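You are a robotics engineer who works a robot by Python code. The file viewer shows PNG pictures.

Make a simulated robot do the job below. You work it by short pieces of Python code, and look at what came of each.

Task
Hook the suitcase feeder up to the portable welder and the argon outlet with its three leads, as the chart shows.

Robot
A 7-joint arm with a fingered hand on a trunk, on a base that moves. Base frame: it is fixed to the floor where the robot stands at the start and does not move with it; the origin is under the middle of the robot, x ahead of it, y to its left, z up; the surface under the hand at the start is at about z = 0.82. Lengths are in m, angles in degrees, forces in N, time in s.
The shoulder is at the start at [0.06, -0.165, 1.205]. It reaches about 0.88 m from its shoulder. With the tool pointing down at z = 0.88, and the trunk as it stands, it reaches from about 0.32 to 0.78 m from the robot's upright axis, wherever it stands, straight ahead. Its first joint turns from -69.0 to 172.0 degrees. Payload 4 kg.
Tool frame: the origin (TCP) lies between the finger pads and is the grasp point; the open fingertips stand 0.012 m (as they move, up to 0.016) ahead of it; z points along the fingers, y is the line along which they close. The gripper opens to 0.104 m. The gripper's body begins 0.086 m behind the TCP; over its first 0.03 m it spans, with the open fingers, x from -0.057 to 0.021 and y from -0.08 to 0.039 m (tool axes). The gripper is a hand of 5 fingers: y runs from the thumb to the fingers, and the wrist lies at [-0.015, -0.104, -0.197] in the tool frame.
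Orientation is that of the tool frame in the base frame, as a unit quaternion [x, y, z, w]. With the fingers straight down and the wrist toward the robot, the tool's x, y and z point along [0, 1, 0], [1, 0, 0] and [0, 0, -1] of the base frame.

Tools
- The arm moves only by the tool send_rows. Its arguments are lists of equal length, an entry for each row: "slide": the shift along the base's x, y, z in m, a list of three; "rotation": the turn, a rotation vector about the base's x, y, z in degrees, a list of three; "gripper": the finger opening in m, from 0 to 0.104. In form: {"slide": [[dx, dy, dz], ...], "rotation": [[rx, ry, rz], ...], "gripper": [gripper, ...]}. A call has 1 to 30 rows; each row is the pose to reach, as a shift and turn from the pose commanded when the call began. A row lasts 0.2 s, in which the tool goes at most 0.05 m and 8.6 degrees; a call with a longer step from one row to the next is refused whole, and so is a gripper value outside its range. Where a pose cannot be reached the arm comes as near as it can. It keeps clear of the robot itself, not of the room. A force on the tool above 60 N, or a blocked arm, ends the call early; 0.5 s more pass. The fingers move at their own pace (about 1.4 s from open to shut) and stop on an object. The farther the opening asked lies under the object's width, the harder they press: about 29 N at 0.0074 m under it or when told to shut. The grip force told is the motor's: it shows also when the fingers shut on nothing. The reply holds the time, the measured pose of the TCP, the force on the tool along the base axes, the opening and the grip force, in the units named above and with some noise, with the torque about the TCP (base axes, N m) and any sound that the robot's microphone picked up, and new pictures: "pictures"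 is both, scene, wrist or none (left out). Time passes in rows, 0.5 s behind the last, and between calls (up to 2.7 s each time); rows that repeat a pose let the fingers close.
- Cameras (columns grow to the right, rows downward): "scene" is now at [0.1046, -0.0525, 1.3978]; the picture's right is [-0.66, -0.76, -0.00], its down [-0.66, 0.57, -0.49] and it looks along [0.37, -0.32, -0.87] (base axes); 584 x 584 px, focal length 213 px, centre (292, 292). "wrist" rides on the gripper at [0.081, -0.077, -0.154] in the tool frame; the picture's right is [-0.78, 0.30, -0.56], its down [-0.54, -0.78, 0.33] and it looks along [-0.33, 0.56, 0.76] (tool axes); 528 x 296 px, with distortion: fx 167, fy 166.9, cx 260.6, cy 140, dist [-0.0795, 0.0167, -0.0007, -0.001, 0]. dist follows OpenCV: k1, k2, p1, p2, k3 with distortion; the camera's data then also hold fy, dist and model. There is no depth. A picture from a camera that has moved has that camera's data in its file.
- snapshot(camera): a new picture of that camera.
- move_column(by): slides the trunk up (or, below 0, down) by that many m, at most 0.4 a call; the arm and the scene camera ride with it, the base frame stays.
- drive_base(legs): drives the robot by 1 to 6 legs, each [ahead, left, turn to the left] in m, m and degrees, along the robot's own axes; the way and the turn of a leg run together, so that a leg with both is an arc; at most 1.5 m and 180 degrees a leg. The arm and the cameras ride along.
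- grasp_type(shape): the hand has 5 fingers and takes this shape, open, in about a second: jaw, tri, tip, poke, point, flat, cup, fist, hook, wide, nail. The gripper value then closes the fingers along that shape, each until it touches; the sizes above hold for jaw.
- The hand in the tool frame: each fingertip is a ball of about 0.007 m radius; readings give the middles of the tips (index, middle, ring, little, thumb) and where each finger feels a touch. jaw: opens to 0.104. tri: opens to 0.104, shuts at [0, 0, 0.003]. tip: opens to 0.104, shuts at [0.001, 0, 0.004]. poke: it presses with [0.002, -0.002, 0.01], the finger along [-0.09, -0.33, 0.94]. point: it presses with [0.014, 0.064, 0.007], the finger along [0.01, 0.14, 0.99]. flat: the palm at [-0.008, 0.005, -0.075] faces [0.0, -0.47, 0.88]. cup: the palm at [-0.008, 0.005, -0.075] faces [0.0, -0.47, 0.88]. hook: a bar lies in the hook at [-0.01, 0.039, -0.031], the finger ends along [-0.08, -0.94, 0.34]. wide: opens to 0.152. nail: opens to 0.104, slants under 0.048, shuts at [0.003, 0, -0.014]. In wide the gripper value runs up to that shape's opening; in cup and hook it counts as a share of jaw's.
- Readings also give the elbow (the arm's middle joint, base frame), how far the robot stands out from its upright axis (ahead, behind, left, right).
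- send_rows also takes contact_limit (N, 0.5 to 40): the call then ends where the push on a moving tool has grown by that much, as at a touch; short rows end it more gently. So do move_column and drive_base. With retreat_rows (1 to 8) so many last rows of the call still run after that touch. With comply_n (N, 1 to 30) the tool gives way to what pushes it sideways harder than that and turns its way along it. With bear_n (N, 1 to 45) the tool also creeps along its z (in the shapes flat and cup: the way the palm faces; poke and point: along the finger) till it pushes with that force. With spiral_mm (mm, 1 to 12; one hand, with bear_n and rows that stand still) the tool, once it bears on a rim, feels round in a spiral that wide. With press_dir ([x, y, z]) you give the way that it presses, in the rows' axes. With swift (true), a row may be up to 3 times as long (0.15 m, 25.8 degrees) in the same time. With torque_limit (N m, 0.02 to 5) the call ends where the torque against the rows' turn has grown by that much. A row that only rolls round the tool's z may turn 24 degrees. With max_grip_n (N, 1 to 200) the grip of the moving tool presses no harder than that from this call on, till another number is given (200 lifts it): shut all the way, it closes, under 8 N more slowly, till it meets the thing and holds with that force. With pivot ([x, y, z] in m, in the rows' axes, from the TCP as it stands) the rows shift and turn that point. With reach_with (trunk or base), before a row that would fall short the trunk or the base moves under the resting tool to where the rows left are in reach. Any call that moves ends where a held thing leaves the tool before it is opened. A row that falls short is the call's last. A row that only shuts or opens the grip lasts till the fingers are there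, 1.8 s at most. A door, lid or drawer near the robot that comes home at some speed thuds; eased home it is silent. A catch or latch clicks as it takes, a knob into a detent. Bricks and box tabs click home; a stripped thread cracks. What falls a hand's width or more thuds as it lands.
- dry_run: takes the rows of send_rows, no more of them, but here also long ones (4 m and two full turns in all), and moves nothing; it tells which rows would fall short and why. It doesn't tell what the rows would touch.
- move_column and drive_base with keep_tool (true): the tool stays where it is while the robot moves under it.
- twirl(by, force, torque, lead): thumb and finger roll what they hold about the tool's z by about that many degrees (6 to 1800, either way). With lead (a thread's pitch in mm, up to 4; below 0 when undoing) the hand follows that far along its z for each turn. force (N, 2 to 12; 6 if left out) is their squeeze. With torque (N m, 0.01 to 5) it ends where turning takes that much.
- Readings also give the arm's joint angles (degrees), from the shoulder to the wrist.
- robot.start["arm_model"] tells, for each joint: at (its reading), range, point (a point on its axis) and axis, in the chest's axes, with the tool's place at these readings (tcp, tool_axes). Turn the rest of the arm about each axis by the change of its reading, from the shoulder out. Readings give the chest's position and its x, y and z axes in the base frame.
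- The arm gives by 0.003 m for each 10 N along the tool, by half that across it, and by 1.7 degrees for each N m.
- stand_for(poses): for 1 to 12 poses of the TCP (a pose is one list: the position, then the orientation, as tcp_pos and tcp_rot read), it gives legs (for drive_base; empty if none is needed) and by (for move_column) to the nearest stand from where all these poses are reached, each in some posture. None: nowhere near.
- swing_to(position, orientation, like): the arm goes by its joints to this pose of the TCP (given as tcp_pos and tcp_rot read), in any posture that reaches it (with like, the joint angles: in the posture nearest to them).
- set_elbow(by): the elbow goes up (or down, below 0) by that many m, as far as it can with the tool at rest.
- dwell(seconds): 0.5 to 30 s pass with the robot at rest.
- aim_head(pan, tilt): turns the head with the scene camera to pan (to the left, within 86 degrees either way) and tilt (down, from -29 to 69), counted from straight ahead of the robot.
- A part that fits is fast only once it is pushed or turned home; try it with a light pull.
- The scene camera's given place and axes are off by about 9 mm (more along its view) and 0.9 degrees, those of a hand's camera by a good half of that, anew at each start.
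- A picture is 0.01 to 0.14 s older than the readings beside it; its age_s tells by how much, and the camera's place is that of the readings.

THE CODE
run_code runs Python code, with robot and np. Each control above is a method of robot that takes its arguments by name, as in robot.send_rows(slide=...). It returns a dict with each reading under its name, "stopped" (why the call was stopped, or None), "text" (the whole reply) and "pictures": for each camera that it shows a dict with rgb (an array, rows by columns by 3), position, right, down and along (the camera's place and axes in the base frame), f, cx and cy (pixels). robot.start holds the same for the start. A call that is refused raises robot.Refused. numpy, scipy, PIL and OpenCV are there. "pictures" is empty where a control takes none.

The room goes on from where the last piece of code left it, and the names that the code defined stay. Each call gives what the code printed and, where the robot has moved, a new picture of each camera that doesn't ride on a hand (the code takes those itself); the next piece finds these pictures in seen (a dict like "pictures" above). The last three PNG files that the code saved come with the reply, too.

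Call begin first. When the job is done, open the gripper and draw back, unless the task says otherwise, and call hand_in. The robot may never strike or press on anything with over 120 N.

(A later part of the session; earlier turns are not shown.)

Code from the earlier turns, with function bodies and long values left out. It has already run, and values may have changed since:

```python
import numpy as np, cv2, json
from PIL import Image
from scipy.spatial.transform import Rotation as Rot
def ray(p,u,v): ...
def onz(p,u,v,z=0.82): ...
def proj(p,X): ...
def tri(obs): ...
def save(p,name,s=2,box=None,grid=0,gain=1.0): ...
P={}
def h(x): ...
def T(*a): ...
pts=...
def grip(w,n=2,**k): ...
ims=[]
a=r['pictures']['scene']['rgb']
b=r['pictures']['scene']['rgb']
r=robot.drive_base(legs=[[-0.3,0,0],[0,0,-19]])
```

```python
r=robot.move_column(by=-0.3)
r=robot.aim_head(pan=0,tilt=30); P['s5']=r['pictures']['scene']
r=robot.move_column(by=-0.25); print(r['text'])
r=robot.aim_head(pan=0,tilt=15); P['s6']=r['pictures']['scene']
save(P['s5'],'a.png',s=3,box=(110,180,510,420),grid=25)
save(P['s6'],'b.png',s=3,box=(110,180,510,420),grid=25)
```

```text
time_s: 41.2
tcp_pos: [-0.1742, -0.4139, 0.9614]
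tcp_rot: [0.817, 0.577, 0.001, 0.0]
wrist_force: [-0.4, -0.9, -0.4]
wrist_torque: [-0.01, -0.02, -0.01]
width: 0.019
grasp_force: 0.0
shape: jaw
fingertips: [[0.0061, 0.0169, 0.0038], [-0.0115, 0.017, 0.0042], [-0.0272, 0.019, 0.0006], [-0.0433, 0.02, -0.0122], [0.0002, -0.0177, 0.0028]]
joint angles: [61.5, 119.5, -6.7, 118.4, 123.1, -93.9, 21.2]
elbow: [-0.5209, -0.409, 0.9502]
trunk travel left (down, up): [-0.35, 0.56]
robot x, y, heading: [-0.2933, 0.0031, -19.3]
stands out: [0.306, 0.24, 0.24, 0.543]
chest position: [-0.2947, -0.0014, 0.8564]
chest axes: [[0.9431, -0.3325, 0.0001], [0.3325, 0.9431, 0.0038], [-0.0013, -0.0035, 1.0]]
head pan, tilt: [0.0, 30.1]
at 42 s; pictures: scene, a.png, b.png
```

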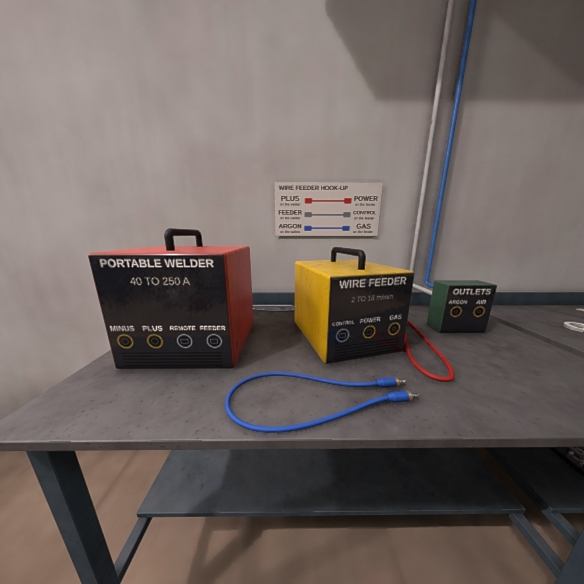

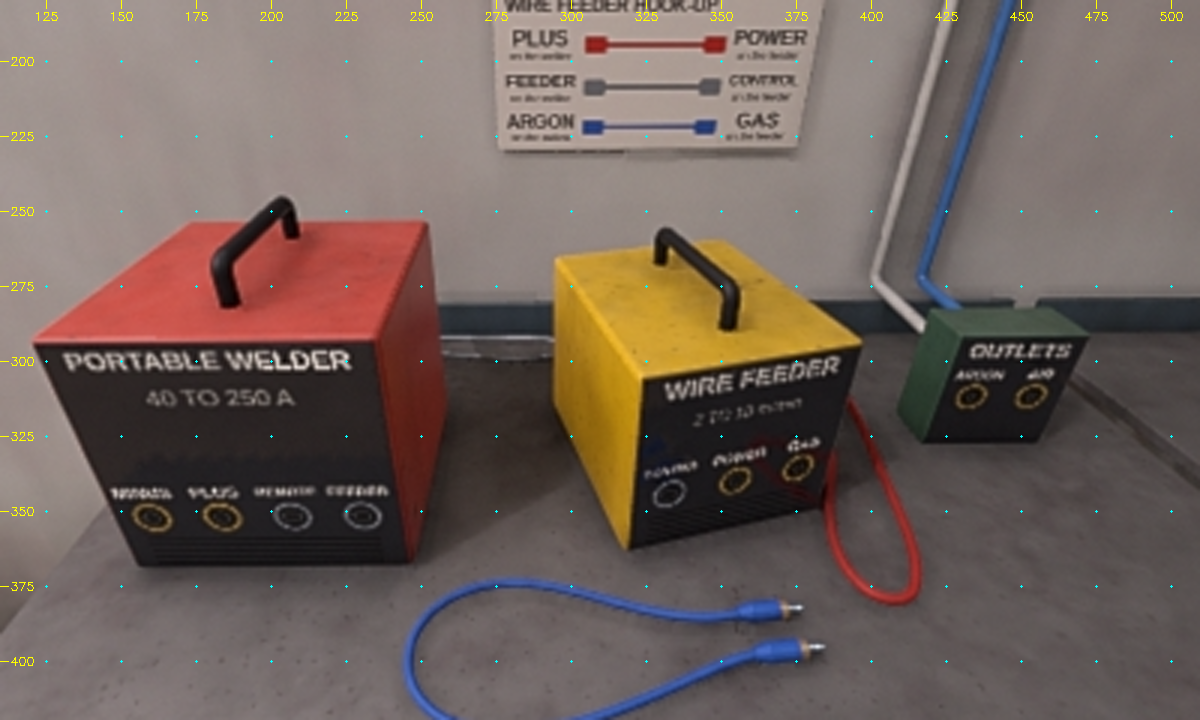

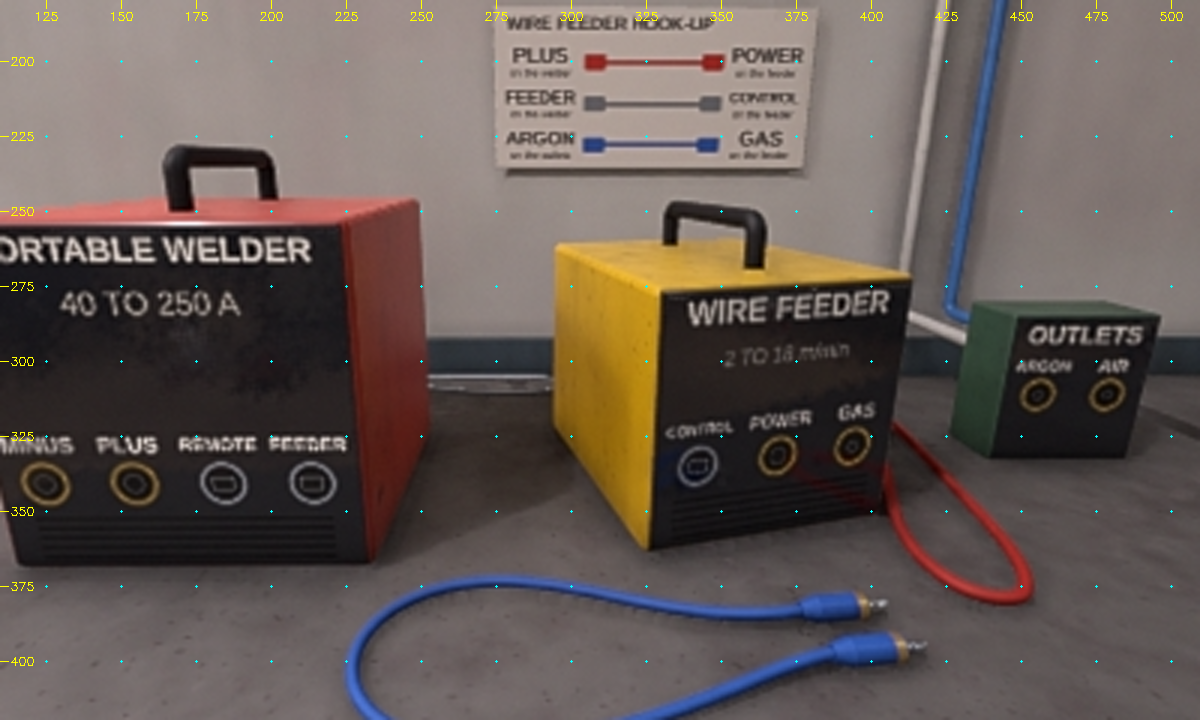

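```python
from scipy.optimize import least_squares
AM=robot.start['arm_model']
q0=np.array(AM['at']);QR=np.array(AM['range']);AP=np.array(AM['point']);AX=np.array(AM['axis']);AX/=np.linalg.norm(AX,axis=1)[:,None]
T0=np.array(AM['tcp']);R0=Rot.from_matrix(np.array(AM['tool_axes']).T).as_matrix()
def rod(a,t):
    K=np.array([[0,-a[2],a[1]],[a[2],0,-a[0]],[-a[1],a[0],0]]);return np.eye(3)+np.sin(t)*K+(1-np.cos(t))*K@K
def fkc(q):
    R=np.eye(3);t=np.zeros(3);pts=[]
    for i in range(7):
        pts.append(R@AP[i]+t)
        Ri=rod(AX[i],np.radians(q[i]-q0[i])); t=t+R@(AP[i]-Ri@AP[i]); R=R@Ri
    return R@T0+t,R@R0,np.array(pts)
def fk(q,ch):
    c,Rc=ch; p,R,pts=fkc(q); return c+Rc@p,Rc@R,c+pts@Rc.T
def chest(r): return np.array(r['chest position']),np.array(r['chest axes']).T
S={}
def upd(r):
    S['r']=r;S['p']=np.array(r['tcp_pos']);S['R']=Rot.from_quat(r['tcp_rot']).as_matrix();S['q']=np.array(r['joint angles']);S['w']=r['width']
    return r
r=upd(robot.dwell(seconds=0.5))
print(r['chest axes'],r['robot x, y, heading'])
for ch in [chest(r),(chest(r)[0],chest(r)[1].T)]:
    p,R,pts=fk(S['q'],ch); print(p-S['p'],Rot.from_matrix(R@S['R'].T).as_rotvec(degrees=True),pts[3],r['elbow'])
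print(AP,AX)
```

```text
[[0.9431, -0.3325, 0.0001], [0.3325, 0.9431, 0.0036], [-0.0013, -0.0034, 1.0]] [-0.2933, 0.0031, -19.3]
[0.0027 0.0051 0.0001] [-0.2101  0.1456  0.1031] [-0.5183 -0.4085  0.9511] [-0.5209, -0.409, 0.9502]
[0.2304 0.1729 0.0022] [-0.6602  0.1505 38.944 ] [-0.214  -0.4584  0.9544] [-0.5209, -0.409, 0.9502]
[[ 0.0601 -0.0906  0.0002]
 [ 0.0601 -0.1606  0.0005]
 [ 0.0158 -0.2492  0.0247]
 [-0.0762 -0.4572  0.0977]
 [-0.0064 -0.4358  0.1722]
 [ 0.1467 -0.3567  0.3052]
 [ 0.1798 -0.357   0.2612]] [[ 0.     -1.      0.0037]
 [-0.4748 -0.0032 -0.8801]
 [-0.4342 -0.869   0.2374]
 [-0.7017  0.4915  0.5158]
 [ 0.7035  0.3634  0.6108]
 [ 0.2878 -0.9314  0.2227]
 [ 0.6017 -0.005  -0.7987]]
at 43 s; pictures: scene
```

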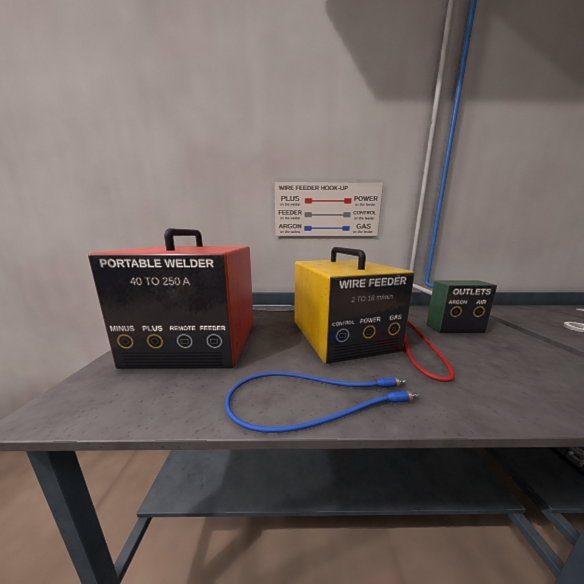

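```python
OBS={}
def add(name,pic,X,Y,s=2,x0=0,y0=0):
    OBS.setdefault(name,{})[pic]=(x0+(X+.5)/s-.5,y0+(Y+.5)/s-.5)
for k,v in pts_.items() if False else []: pass
old={
'wFL':[('s2',97,848),('s3',335,749),('s1',389,590),('s0',39,714),('w1',97,121),('s4',336,616)],
'wFR':[('s2',486,778),('s3',563,745),('s1',667,670),('s0',428,586),('w1',233,264),('w0',211,192),('s4',511,616)],
'wBR':[('s2',484,571),('s3',565,576),('s1',713,481),('s0',377,388),('w1',375,189),('w0',405,116),('s4',519,518)],
'wBL':[('s2',247,599),('s3',394,579),('s1',507,443),('s0',95,457),('w1',281,82),('s4',386,519)],
'wbFR':[('s2',521,877),('s3',570,799),('s1',641,767),('s0',490,679),('w1',251,310),('w0',241,277),('s4',522,698)],
'wbFL':[('s2',272,936),('s3',408,803),('s1',456,708),('s0',279,762),('s4',389,700)],
'fFL':[('s2',724,740),('s3',727,741),('s1',921,763),('s0',654,528),('w1',331,378),('w0',341,367),('s4',635,627)],
'fFR':[('s2',877,664),('s3',872,699),('s0',796,435),('w1',449,429),('s4',747,601)],
'fBL':[('s2',597,581),('s3',652,591),('s1',829,535),('s0',514,390),('w1',422,256),('w0',461,208),('s4',590,534)],
'fBR':[('s2',724,544),('s3',771,565),('s1',1020,543),('s0',648,328),('w1',505,314),('s4',686,519)],
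'fbFL':[('s2',692,827),('s3',697,787),('s1',818,817),('s0',636,613),('s4',626,690)],
'tFL':[('s3',314,945),('s1',320,816),('s0',201,972),('s4',310,793)],
'oFR':[('s2',993,598),('s3',1015,648),('s0',913,360),('s4',880,581)],
'oBR':[('s2',961,574),('s3',991,617),('s0',885,337),('s4',865,559)],
'oBL':[('s2',880,583),('s3',908,618),('s0',805,360),('s4',801,560)],
'cBL':[('s2',526,473),('s3',605,482),('s1',792,390),('s0',400,256),('w1',473,170),('s4',557,454)],
'cBR':[('s2',766,451),('s3',831,478),('s0',690,201),('s4',736,453)],
'MINUS':[('s0',272,741),('s1',465,692),('s2',277,914),('s4',394,682)],
'PLUS':[('s0',335,718),('s1',511,708),('s2',347,899),('s4',429,682)],
'REMOTE':[('s0',394,697),('s1',560,724),('s2',414,884),('s4',463,682)],
'FEEDER':[('s0',450,677),('s1',612,742),('s2',478,870),('s4',497,682)],
'CONTROL':[('s0',664,576),('s2',725,792),('s4',647,669)],
'POWER':[('s0',703,549),('s2',770,767),('s4',680,661)],
'GAS':[('s0',740,524),('s2',812,744),('s4',714,653)],
'ARGON':[('s0',829,424),('s2',906,647),('s3',922,674),('s4',812,607)],
'AIR':[('s0',864,413),('s2',945,640),('s3',962,673),('s4',845,607)],
}
for k,v in old.items():
    for n,X,Y in v: add(k,n,X,Y)
c5=dict(MINUS=(152,517),PLUS=(222,516),REMOTE=(292,516),FEEDER=(362,515),CONTROL=(668,494),POWER=(735,480),GAS=(798,467),ARGON=(971,396),AIR=(1031,396),wFL=(34,342),wFR=(378,340),wBR=(427,222),wBL=(193,222),wbFR=(412,562),wbFL=(139,567),fFL=(640,376),fFR=(862,342),fBL=(555,258),fBR=(722,240),fbFL=(628,550),oFR=(1088,336),oBR=(1053,308),oBL=(934,308),cBL=(499,149),cBR=(796,146),obFL=(923,442),obFR=(1038,442))
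c6=dict(MINUS=(45,483),PLUS=(134,483),REMOTE=(223,483),FEEDER=(313,482),CONTROL=(698,466),POWER=(777,455),GAS=(851,445),ARGON=(1037,395),AIR=(1107,395),wFR=(346,222),wBR=(418,199),wbFR=(371,562),wbFL=(18,565),fFL=(660,291),fFR=(911,275),fBL=(555,244),fbFL=(648,550),oFR=(1161,315),oBR=(1107,301),oBL=(973,302),cBL=(498,169),cBR=(803,167),obFL=(990,458),obFR=(1126,457))
for k,v in c5.items(): add(k,'s5',*v,s=3,x0=110,y0=180)
for k,v in c6.items(): add(k,'s6',*v,s=3,x0=110,y0=180)
CAL={'s':np.zeros(6),'w':np.zeros(6)}
def cor(p,c=None):
    if c is None: c=CAL['w' if 'dist' in p else 's']
    R=np.stack([p['right'],p['down'],p['along']],1)
    R2=R@Rot.from_rotvec(c[3:6]).as_matrix()
    q=dict(p);q['position']=np.array(p['position'])+R@c[:3];q['right'],q['down'],q['along']=R2.T
    return q
def BA(verbose=True):
    names=[k for k in OBS if len(OBS[k])>=2]
    X0=np.array([tri([(cor(P[n]),*uv) for n,uv in OBS[k].items()])[0] for k in names])
    pics=sorted({n for k in names for n in OBS[k]})
    idx={n:[i for i,k in enumerate(names) if n in OBS[k]] for n in pics}
    uv={n:np.array([OBS[names[i]][n] for i in idx[n]]) for n in pics}
    def f(x,split=False):
        X=x[12:].reshape(-1,3);out=[]
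        for n in pics:
            out.append((proj(cor(P[n],x[6:12] if 'dist' in P[n] else x[:6]),X[idx[n]])-uv[n]).ravel())
        if split: return out
        out.append(x[:12]/np.array([.009]*3+[.016]*3+[.005]*3+[.009]*3)*0.5)
        return np.concatenate(out)
    s=least_squares(f,np.r_[CAL['s'],CAL['w'],X0.ravel()],loss='soft_l1',f_scale=0.7,x_scale=0.01)
    CAL['s']=s.x[:6];CAL['w']=s.x[6:12]
    G=dict(zip(names,s.x[12:].reshape(-1,3)))
    if verbose:
        print('scene',CAL['s'][:3]*1000,np.degrees(CAL['s'][3:]),'wrist',CAL['w'][:3]*1000,np.degrees(CAL['w'][3:]))
        print({n:round(float(np.sqrt((e**2).mean())),2) for n,e in zip(pics,f(s.x,True))})
    return G
G=BA()
for k,v in G.items(): print(k,v)
```

```text
scene [ 7.9298 -6.1178 16.6699] [-0.1371 -0.8454 -0.4995] wrist [ 0.6941 -8.2615 -3.8244] [-0.1074 -0.6639 -0.2634]
{'s0': 0.49, 's1': 0.46, 's2': 0.54, 's3': 0.56, 's4': 0.77, 's5': 0.33, 's6': 0.27, 'w0': 3.56, 'w1': 1.26}
wFL [0.4056 0.1814 1.0884]
wFR [ 0.3225 -0.0764  1.0856]
wBR [ 0.5757 -0.1587  1.0875]
wBL [0.661  0.1007 1.0876]
wbFR [ 0.3244 -0.0768  0.8243]
wbFL [0.4057 0.183  0.8248]
fFL [ 0.2655 -0.2848  1.0391]
fFR [ 0.2561 -0.5071  1.0383]
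fBL [ 0.5354 -0.3021  1.039 ]
fBR [ 0.5221 -0.5254  1.0372]
fbFL [ 0.2692 -0.2894  0.825 ]
tFL [0.2624 0.3186 0.8232]
oFR [ 0.2638 -0.8501  0.9777]
oBR [ 0.3223 -0.8678  0.9803]
oBL [ 0.3715 -0.7324  0.9775]
cBL [ 0.7459 -0.2912  1.1187]
cBR [ 0.6138 -0.6866  1.1199]
MINUS [0.3932 0.1498 0.8956]
PLUS [0.372  0.0866 0.8958]
REMOTE [0.3519 0.024  0.8951]
FEEDER [ 0.3307 -0.0388  0.8961]
CONTROL [ 0.2647 -0.327   0.8952]
POWER [ 0.2602 -0.3981  0.8961]
GAS [ 0.2555 -0.4699  0.8967]
ARGON [ 0.2954 -0.7453  0.8951]
AIR [ 0.2732 -0.8155  0.8944]
obFL [ 0.3092 -0.7147  0.8223]
obFR [ 0.26   -0.8456  0.8262]
at 43 s; pictures: none, as the robot has not moved
```

```python
UP=np.array([0,0,1.])
def hd(psi): return np.array([np.cos(np.radians(psi)),np.sin(np.radians(psi)),0])
def Rz(a): return Rot.from_euler('z',a,degrees=True).as_matrix()
def Rg(psi,th,roll=0):
    d=hd(psi);t=np.radians(th)
    x=np.cos(t)*d+np.sin(t)*UP;z=np.sin(t)*d-np.cos(t)*UP
    return rod(d,np.radians(roll))@np.stack([x,np.cross(z,x),z],1)
TH=-19.0;EA=hd(TH);EB=hd(TH+90)
def ab(p): p=np.asarray(p,float); return np.stack([p[...,:2]@EA[:2],p[...,:2]@EB[:2]]+([p[...,2]] if p.shape[-1]>2 else []),-1)
def W(a,b,z=0.82): return a*EA+b*EB+z*UP
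def box(c,psi,hs): return (np.array(c,float),Rz(psi),np.array(hs,float))
BOX={'table':box(W(0.47,-0.75,0.80),TH,[0.33,1.15,0.022]),
 'wall':box(W(1.295,0,1),TH,[0.5,3,2]),
 'welder':box([0.4912,0.0118,0.955],-18,[0.137,0.137,0.135]),
 'whandle':box([0.4912,0.0118,1.11],-18,[0.09,0.012,0.03]),
 'feeder':box([0.395,-0.405,0.93],-3.6,[0.136,0.113,0.11]),
 'fhandle':box([0.395,-0.405,1.06],-3.6,[0.09,0.012,0.03]),
 'outlet':box([0.318,-0.791,0.90],-19,[0.034,0.073,0.08]),
 'pipes':box(W(0.69,-0.64,0.93),TH,[0.11,0.05,0.03])}
def sd(X,b):
    c,R,hs=b;d=np.abs((X-c)@R)-hs
    return np.linalg.norm(np.maximum(d,0),axis=-1)+np.minimum(d.max(-1),0)
HS=np.array([[0.087,-0.088,-0.166,0.033],[-0.015,-0.104,-0.197,0.058],[-0.015,-0.068,-0.15,0.042],[-0.015,-0.04,-0.115,0.038],[0,-0.005,-0.09,0.026],[-0.032,-0.005,-0.09,0.026],[0.008,0.025,-0.07,0.016],[-0.042,0.02,-0.065,0.016],[-0.015,0.025,-0.07,0.016],[0.003,-0.035,-0.06,0.018],[0.008,0.035,-0.035,0.011],[0,-0.03,-0.03,0.011]])
def spheres(p,R,pts=None):
    X=p+HS[:,:3]@R.T;r=HS[:,3]
    if pts is not None:
        t=np.linspace(0,1,5)[:,None]
        X=np.vstack([X,pts[1]+t*(pts[3]-pts[1]),pts[3]+t[1:4]*(pts[5]-pts[3])]);r=np.r_[r,[0.07,.06,.055,.055,.07],[.055,.05,.05]]
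    return X,r
def clear(p,R,pts=None):
    X,r=spheres(p,R,pts);best=(9,None,None)
    for k,b in BOX.items():
        d=sd(X,b)-r;i=d.argmin()
        if d[i]<best[0]: best=(round(float(d[i]),3),k,int(i))
    return best
def mkchest(x,y,h,z): return np.array([x,y,z]),Rz(h)
def selfd(pts,p,R,ch):
    X,r=spheres(p,R,pts);L=(X-ch[0])@ch[1]
    k=np.r_[0:len(HS),len(HS)+3:len(X)]
    d1=sd(L[k],(np.array([0,0,-0.4]),np.eye(3),np.array([0.11,0.13,0.48])))-r[k]
    d2=np.linalg.norm(L[k]-[0.05,0,0.2],axis=1)-0.12-r[k]
    return np.minimum(d1,d2)
def ik(p,R,ch,qi,wq=0.02,coll=True):
    def f(q):
        pp,RR,pts=fk(q,ch)
        e=[(pp-p)*100,Rot.from_matrix(RR@R.T).as_rotvec()*30,wq*np.radians(q-qi),0.01*np.maximum(0,20-np.minimum(q-QR[:,0],QR[:,1]-q))]
        if coll:
            X,r=spheres(pp,RR,pts);n=len(HS)
            d=np.min([sd(X[n:],b) for b in BOX.values()],0)-r[n:]
            e+= [5*np.maximum(0,0.06-d),5*np.maximum(0,0.02-selfd(pts,pp,RR,ch))]
        return np.concatenate(e)
    s=least_squares(f,np.clip(qi,QR[:,0]+1,QR[:,1]-1),bounds=(QR[:,0],QR[:,1]),max_nfev=60)
    pp,RR,pts=fk(s.x,ch)
    err=np.linalg.norm(pp-p)+0.2*np.linalg.norm(Rot.from_matrix(RR@R.T).as_rotvec())
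    return s.x,err,pts
def iks(p,R,ch,n=8,seed=0):
    rng=np.random.default_rng(seed);out=[]
    for i in range(n):
        qi=S['q'] if i==0 else QR[:,0]+(QR[:,1]-QR[:,0])*rng.uniform(.15,.85,7)
        q,e,pts=ik(p,R,ch,qi,wq=0.005)
        if e<0.003: out.append((q,np.minimum(q-QR[:,0],QR[:,1]-q).min(),pts))
    return out
import time
t=time.time()
for ch,nm in [(mkchest(*W(-0.17,-0.1)[:2],-19,1.2),'h-19'),(mkchest(*W(-0.17,0.0)[:2],-45,1.2),'h-45')]:
    p=G['POWER']-hd(-3.6)*0.03;R=Rg(-3.6,35)
    print(nm,clear(p,R))
    for q,m,pts in iks(p,R,ch): print(np.round(q),round(m),ab(pts[3]),clear(p,R,pts))
print(time.time()-t, {k:ab(G[k]) for k in ['PLUS','FEEDER','CONTROL','POWER','GAS','ARGON']},ab(np.array(r['robot x, y, heading'][:2])))
```

```text
h-19 (0.032, 'feeder', 10)
[  55.   54.  -80.  124.   16. -100.  153.] 15 [ 0.069  -0.5241  1.0799] (0.032, 'feeder', 10)
[  6.  10. -12. 124. 155.  94. -89.] 9 [-0.0537 -0.317   0.8693] (0.032, 'feeder', 10)
[  86.   51. -116.  124. -153.   93.   -8.] 11 [ 0.1156 -0.5147  1.1767] (0.032, 'feeder', 10)
[  7.  11. -13. 124. -25. -95.  92.] 20 [-0.0524 -0.3233  0.8707] (0.032, 'feeder', 10)
[  6.  11. -12. 124. -25. -94.  92.] 20 [-0.0531 -0.3198  0.8699] (0.032, 'feeder', 10)
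[  6.  11. -12. 124. -25. -94.  92.] 20 [-0.0531 -0.3198  0.8699] (0.032, 'feeder', 10)
[  96.   47. -129.  124. -149.   88.   -1.] 15 [ 0.1334 -0.4984  1.2159] (0.032, 'feeder', 10)
h-45 (0.032, 'feeder', 10)
[ 19.   4. -23. 109. 164.  84. -98.] 0 [-0.0776 -0.2406  0.8854] (0.032, 'feeder', 10)
[  85.   34. -111.  109. -153.   76.  -25.] 11 [ 0.0003 -0.4539  1.1701] (0.032, 'feeder', 10)
[ 51.  34. -69. 109.  11. -86. 126.] 29 [-0.0543 -0.428   1.0206] (0.032, 'feeder', 10)
[ 20.   7. -26. 109. -14. -84.  85.] 30 [-0.0788 -0.2586  0.8895] (0.032, 'feeder', 10)
[  96.   29. -125.  109. -149.   70.  -14.] 15 [ 0.0238 -0.4377  1.2233] (0.032, 'feeder', 10)
[  97.   28. -127.  109. -148.   70.  -13.] 16 [ 0.026  -0.4355  1.228 ] (0.032, 'feeder', 10)
2.2986156940460205 {'PLUS': array([0.3235, 0.203 , 0.8958]), 'FEEDER': array([0.3253, 0.071 , 0.8961]), 'CONTROL': array([ 0.3567, -0.223 ,  0.8952]), 'POWER': array([ 0.3756, -0.2917,  0.8961]), 'GAS': array([ 0.3945, -0.3611,  0.8967]), 'ARGON': array([ 0.5219, -0.6086,  0.8951])} [-0.2783 -0.0926]
at 43 s; pictures: none, as the robot has not moved
```

```python
def quat(R): return Rot.from_matrix(R).as_quat().tolist()
def brief(r):
    txt=[l for l in r['text'].split('\n') if l.split(':')[0] not in ('time_s','tcp_pos','tcp_rot','wrist_force','wrist_torque','width','grasp_force','shape','fingertips','joint angles','elbow','trunk travel left (down, up)','robot x, y, heading','stands out','chest position','chest axes','head pan, tilt')]
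    print('t',r['time_s'],'p',r['tcp_pos'],'F',r['wrist_force'],'w',r['width'],r['grasp_force'],'q',np.round(r['joint angles']).astype(int).tolist(),'|',' ; '.join(txt))
CMD={}
def setcmd(p,R): CMD['p']=np.array(p,float);CMD['R']=np.array(R)
def plan_check(p1,R1,n=12):
    p0,Ra=S['p'],S['R'];rv=Rot.from_matrix(R1@Ra.T).as_rotvec();ch=chest(S['r']);q=S['q'];worst=(9,);em=0
    for t in np.linspace(0,1,n+1)[1:]:
        p=p0+t*(p1-p0);R=Rot.from_rotvec(t*rv).as_matrix()@Ra
        q,e,pts=ik(p,R,ch,q,coll=False);em=max(em,e)
        c=clear(p,R,pts)
        if c[0]<worst[0]: worst=c+(round(t,2),)
    return worst,round(em,4),np.round(q)
def move(p1=None,R1=None,w=None,v=0.03,va=6,hold=0,quiet=False,minclear=None,**k):
    p0,Ra=CMD['p'],CMD['R']
    p1=p0 if p1 is None else np.array(p1,float);R1=Ra if R1 is None else R1
    if minclear is not None:
        c=plan_check(p1,R1)
        if c[0][0]<minclear or c[1]>0.006: raise RuntimeError('plan: '+str(c))
    if w is not None: CMD['w']=w
    w=CMD['w']
    rv=Rot.from_matrix(R1@Ra.T).as_rotvec(degrees=True);dp=p1-p0
    n=max(1,int(np.ceil(np.linalg.norm(dp)/v-1e-6)),int(np.ceil(np.linalg.norm(rv)/va-1e-6)))
    nc=int(np.ceil(n/(30-hold)));m=int(np.ceil(n/nc))
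    for c in range(nc):
        ts=list(np.arange(1,m+1)/m/nc)
        if c==nc-1: ts+= [ts[-1]]*hold
        r=upd(robot.send_rows(slide=[(t*dp).tolist() for t in ts],rotation=[(t*rv).tolist() for t in ts],gripper=[w]*len(ts),**k))
        if r['stopped']: break
    if r['stopped'] or any(x in k for x in ('bear_n','comply_n')): setcmd(S['p'],S['R'])
    else:
        setcmd(p1,R1)
        if np.linalg.norm(S['p']-p1)>0.004: print('OFF by',S['p']-p1); 
    if not quiet or r['stopped']: brief(r)
    return r
def swing(p,R,like=None):
    k={} if like is None else dict(like=[float(x) for x in like])
    r=upd(robot.swing_to(position=[float(x) for x in p],orientation=quat(R),**k));setcmd(p,R);brief(r);return r
def column(by,**k):
    r=upd(robot.move_column(by=float(by),**k));setcmd(S['p'],S['R']);return r
def base(): return np.array(S['r']['robot x, y, heading'])
def drive_to(a,b,h,**k):
    x,y,h0=base();d=Rz(-h0)@(W(a,b,0)-[x,y,0]);legs=[]
    if np.linalg.norm(d)>0.005: legs.append([float(d[0]),float(d[1]),0])
    if abs(h-h0)>0.5: legs.append([0,0,float(h-h0)])
    r=upd(robot.drive_base(legs=legs,**k));setcmd(S['p'],S['R']);brief(r);print('base',ab(base()[:2]),base()[2]);return r
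def head(pan,tilt):
    r=upd(robot.aim_head(pan=float(np.clip(pan,-86,86)),tilt=float(np.clip(tilt,-29,69))));return r['pictures']['scene']
def look(X):
    ch=chest(S['r']);d=ch[1].T@(np.array(X)-ch[0])-[0.06,0,0.21]
    return head(np.degrees(np.arctan2(d[1],d[0])),np.degrees(np.arctan2(-d[2],np.hypot(d[0],d[1]))))
def snap(c='wrist',name=None):
    p=robot.snapshot(camera=c)['pictures'][c]
    if name: P[name]=p
    return p
column(0.4);CMD['w']=0.02
r=upd(robot.grasp_type(shape='tri'));CMD['w']=0.03;move(hold=1)
p=W(0.12,-0.3,1.12);R=Rg(-19,35)
for q,m,pts in iks(p,R,chest(S['r'])): print(np.round(q),round(m),ab(pts[3]),clear(p,R,pts))
print(ab(S['p']),chest(S['r'])[0])
```

```text
t 51.1 p [-0.1732, -0.4133, 1.3607] F [0.3, -0.3, -0.8] w 0.03 0.0 q [62, 119, -7, 119, 123, -94, 22] | mean force: [0.03, -0.07, 0.12] ; joints allow a turn about the tool's z of: [110.0, -100.0]
[-0.0292 -0.4472  1.3607] [-0.2949 -0.0039  1.2559]
at 51 s; pictures: scene
```

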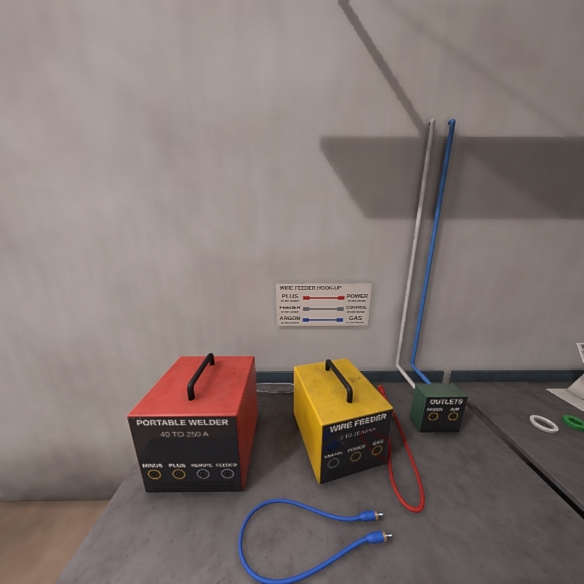

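```python
def dry(p1,R1):
    rv=Rot.from_matrix(R1@CMD['R'].T).as_rotvec(degrees=True);dp=p1-CMD['p'];ts=np.linspace(0,1,11)[1:]
    print(robot.dry_run(slide=[(t*dp).tolist() for t in ts],rotation=[(t*rv).tolist() for t in ts],gripper=[CMD['w']]*10)['text'])
p=W(0.26,-0.38,1.08);R=Rg(-19,35)
for q,m,pts in iks(p,R,chest(S['r'])): print(np.round(q),round(m),ab(pts[3]),clear(p,R,pts))
print(plan_check(p,R));dry(p,R)
```

```text
[  94.   60.  -99.  122.   44. -104.  160.] 11 [-0.0336 -0.5464  1.2667] (0.145, 'feeder', 11)
[  29.   -9.    8.  122.  135.  102. -115.] 13 [-0.0389 -0.2138  0.9704] (0.145, 'feeder', 11)
[ 109.   57. -117.  122. -131.   98.  -14.] 17 [-0.0305 -0.5392  1.3113] (0.145, 'feeder', 11)
[  94.   60.  -99.  122.   44. -104.  160.] 11 [-0.0336 -0.5465  1.2667] (0.145, 'feeder', 11)
[  29.   -9.    8.  122.  -45. -102.   65.] 13 [-0.0388 -0.2138  0.9704] (0.145, 'feeder', 11)
[  29.   -9.    8.  122.  -45. -102.   65.] 13 [-0.0388 -0.2138  0.9704] (0.145, 'feeder', 11)
[ 115.   56. -124.  122. -129.   95.  -11.] 20 [-0.0289 -0.5331  1.3319] (0.145, 'feeder', 11)
((0.145, 'feeder', 11, np.float64(1.0)), np.float64(0.0001), array([-59., 128.,  48., 122.,  54., -91., 172.]))
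every row is in reach
fingertips at the last pose, as now bent (base frame): [[0.125, -0.469, 1.083], [0.111, -0.463, 1.074], [0.076, -0.422, 1.112], [0.064, -0.416, 1.111], [0.131, -0.425, 1.08]]
at 51 s; pictures: scene
```

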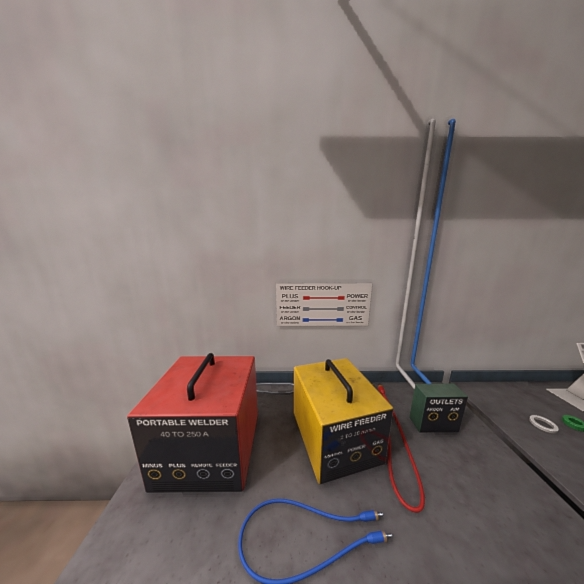

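```python
drive_to(-0.48,-0.09,-19)
p=W(0.08,-0.32,1.02);R=Rg(-19,35)
q,e,pts=ik(p,R,chest(S['r']),np.array([30,25,-35,120,-15,-98,105.]));print(q,e)
swing(p,R,q)
look(p)
```

```text
t 53.4 p [-0.3668, -0.3429, 1.3603] F [-0.1, 0.4, -0.5] w 0.0315 0.0 q [62, 119, -7, 119, 123, -94, 22] | 
base [-0.4826 -0.0908] -19.2
[  22.4781   -3.5597   -5.3675  114.857   -42.4324 -101.987    84.8187] 2.280885847025002e-05
t 57.1 p [-0.0288, -0.3273, 1.0205] F [0.1, -0.3, -1.0] w 0.0315 0.0 q [58, 46, -66, 115, 21, -116, 150] |
at 58 s; pictures: scene
```

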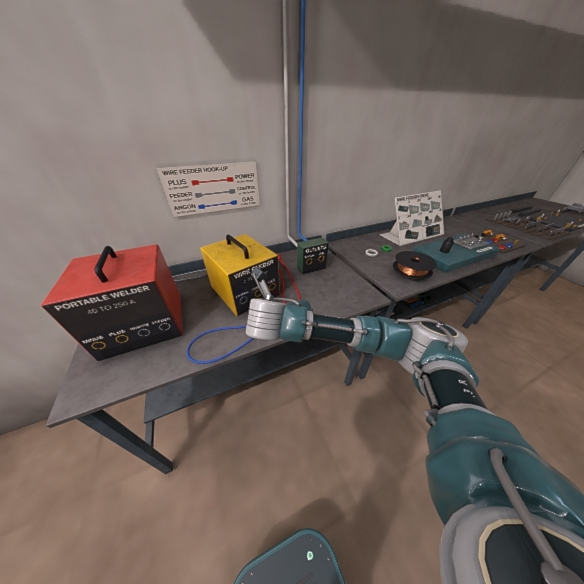

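```python
r=upd(robot.set_elbow(by=-0.06));brief(r)
drive_to(-0.36,-0.03,-19)
p=W(0.25,-0.33,0.96);R=Rg(-10,35)
move(p,R,minclear=0.03)
drive_to(-0.24,0.0,-32,keep_tool=True)
look(p)
save(snap('wrist','w2'),'a.png',grid=50)
```

```text
t 58.9 p [-0.0288, -0.3273, 1.0207] F [0.4, 0.2, 0.5] w 0.0315 0.0 q [58, 45, -66, 115, 21, -116, 150] | out of reach, approached as far as the arm can: row 1
t 61.0 p [0.1073, -0.3108, 1.0195] F [-0.2, -0.2, 0.0] w 0.0315 0.0 q [58, 46, -66, 115, 21, -116, 150] | 
base [-0.3554 -0.0331] -19.2
t 62.2 p [0.13, -0.3952, 0.9627] F [-0.5, -0.4, -0.5] w 0.0315 0.0 q [54, 54, -68, 105, 19, -89, 141] | joints allow a turn about the tool's z of: [70.0, -360.0]
t 67.3 p [0.1289, -0.3951, 0.962] F [-0.6, 0.1, 0.3] w 0.0315 0.1 q [52, 54, -70, 119, 16, -91, 140] | 
base [-0.2504  0.0033] -31.9
at 68 s; pictures: scene, a.png
```

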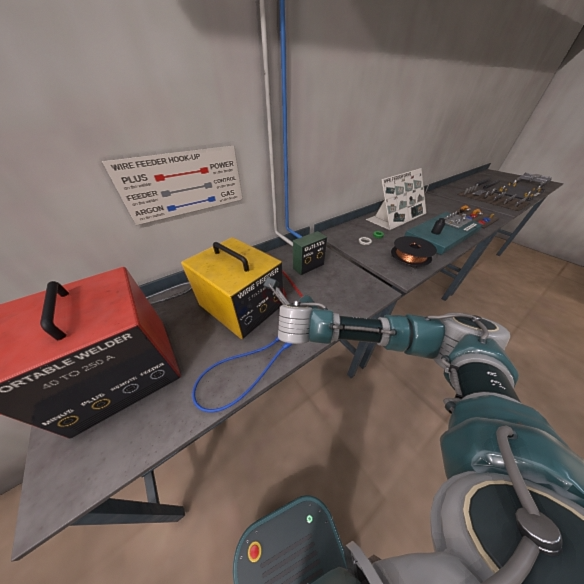

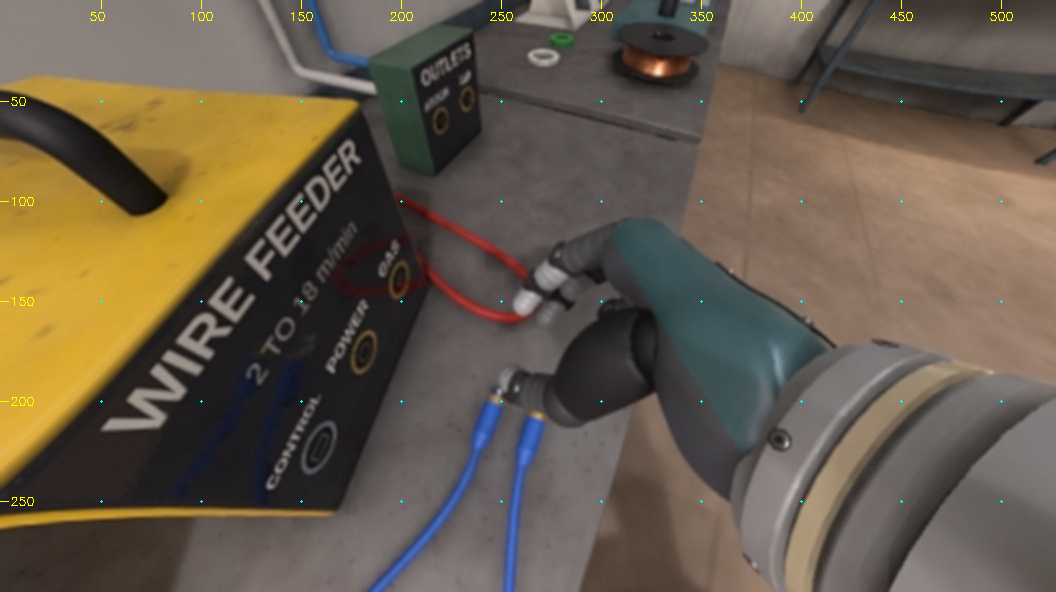

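```python
def rect(p,C,ex,ey,w,hh,res=0.0005):
    xs=np.arange(-w,w+1e-9,res);ys=np.arange(hh,-hh-1e-9,-res)
    X=C+xs[None,:,None]*ex+ys[:,None,None]*ey
    uv=proj(cor(p),X.reshape(-1,3)).reshape(len(ys),len(xs),2).astype(np.float32)
    return cv2.remap(p['rgb'],uv[...,0],uv[...,1],cv2.INTER_CUBIC)
PSI={'MINUS':-18,'PLUS':-18,'REMOTE':-18,'FEEDER':-18,'CONTROL':-3.6,'POWER':-3.6,'GAS':-3.6,'ARGON':-19,'AIR':-19}
def panel(p,k,w=0.03,hh=0.03,res=0.0005): return rect(p,G[k],hd(PSI[k]-90),UP,w,hh,res)
def sheet(names,fn='a.png',cols=3):
    ims=[cv2.putText(P[n]['rgb'].copy(),n,(5,15),0,0.5,(0,255,0),1) for n in names]
    while len(ims)%cols: ims.append(np.zeros_like(ims[0]))
    Image.fromarray(np.vstack([np.hstack(ims[i:i+cols]) for i in range(0,len(ims),cols)])).save(fn)
views=[(G['POWER']-hd(-3.6)*0.06+[0,-0.02,0.0],Rg(-10,45)),
(G['POWER']-hd(-3.6)*0.05+[0,-0.04,0.02],Rg(-10,70)),
(G['POWER']-hd(-3.6)*0.06+[0,-0.07,0.02],Rg(20,60)),
(G['CONTROL']-hd(-3.6)*0.05+[0,-0.04,0.02],Rg(15,65,-10)),
(G['POWER']-hd(-3.6)*0.11+[0,-0.05,0.0],Rg(15,40,15)),
(G['POWER']-hd(-3.6)*0.10+[0,-0.05,0.04],Rg(30,45,35))]
for p,R in views: print(clear(p,R),plan_check(p,R))
```

```text
(0.064, 'feeder', 11) ((0.064, 'feeder', 11, np.float64(1.0)), np.float64(0.0), array([ 47.,  45., -73., 100.,   1., -75., 150.]))
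(0.06, 'feeder', 11) ((0.06, 'feeder', 11, np.float64(1.0)), np.float64(0.0), array([ 15.,  32., -33.,  96., -33., -51., 152.]))
(0.054, 'feeder', 10) ((0.054, 'feeder', 10, np.float64(1.0)), np.float64(0.0), array([ 40.,  58., -64.,  89.,  -5., -18., 148.]))
(0.053, 'feeder', 10) ((0.053, 'feeder', 10, np.float64(1.0)), np.float64(0.0), array([ 20.,  45., -48., 101., -34., -36., 152.]))
(0.075, 'table', 7) ((0.075, 'table', 7, np.float64(1.0)), np.float64(0.0), array([ 50.,  63., -72.,  98.,  41., -40., 113.]))
(0.075, 'feeder', 10) ((0.075, 'feeder', 10, np.float64(1.0)), np.float64(0.0), array([ 52.,  58., -60.,  80.,  92., -52.,  66.]))
at 68 s; pictures: none, as the robot has not moved
```

```python
for i,(p,R) in enumerate(views):
    move(p,R,minclear=0.03); snap('wrist',f'f{i}')
sheet([f'f{i}' for i in range(6)])
Image.fromarray(np.vstack([np.hstack([panel(P[n],k) for n in ['w2']+[f'f{i}' for i in range(6)]]) for k in ['CONTROL','POWER','GAS']])).resize((121*7*2,121*6),Image.BICUBIC).save('b.png')
```

```text
t 69.6 p [0.2032, -0.4128, 0.8966] F [-0.4, 0.0, 0.3] w 0.0315 0.1 q [47, 44, -73, 100, 2, -76, 149] | joints allow a turn about the tool's z of: [210.0, -150.0]
t 71.0 p [0.211, -0.4336, 0.9166] F [0.7, -1.1, 0.0] w 0.0315 0.1 q [29, 42, -56, 96, -29, -59, 168] | joints allow a turn about the tool's z of: [220.0, -220.0]
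t 72.6 p [0.2016, -0.4623, 0.9177] F [2.0, -0.4, -0.4] w 0.0315 0.0 q [37, 56, -60, 90, -2, -19, 142] | joints allow a turn about the tool's z of: [160.0, -110.0]
t 73.9 p [0.2168, -0.3638, 0.9171] F [-0.6, 0.2, 0.6] w 0.0315 0.2 q [19, 44, -46, 101, -32, -36, 148] | joints allow a turn about the tool's z of: [160.0, -20.0]
t 75.4 p [0.1509, -0.4402, 0.8978] F [-0.2, 0.4, 0.4] w 0.0315 0.0 q [46, 61, -66, 98, 41, -42, 110] | joints allow a turn about the tool's z of: [140.0, -160.0]
t 77.0 p [0.1626, -0.442, 0.9381] F [-1.6, -0.1, -1.0] w 0.0315 0.1 q [55, 58, -64, 80, 92, -51, 67] | joints allow a turn about the tool's z of: [90.0, -100.0]
at 77 s; pictures: scene, a.png, b.png
```

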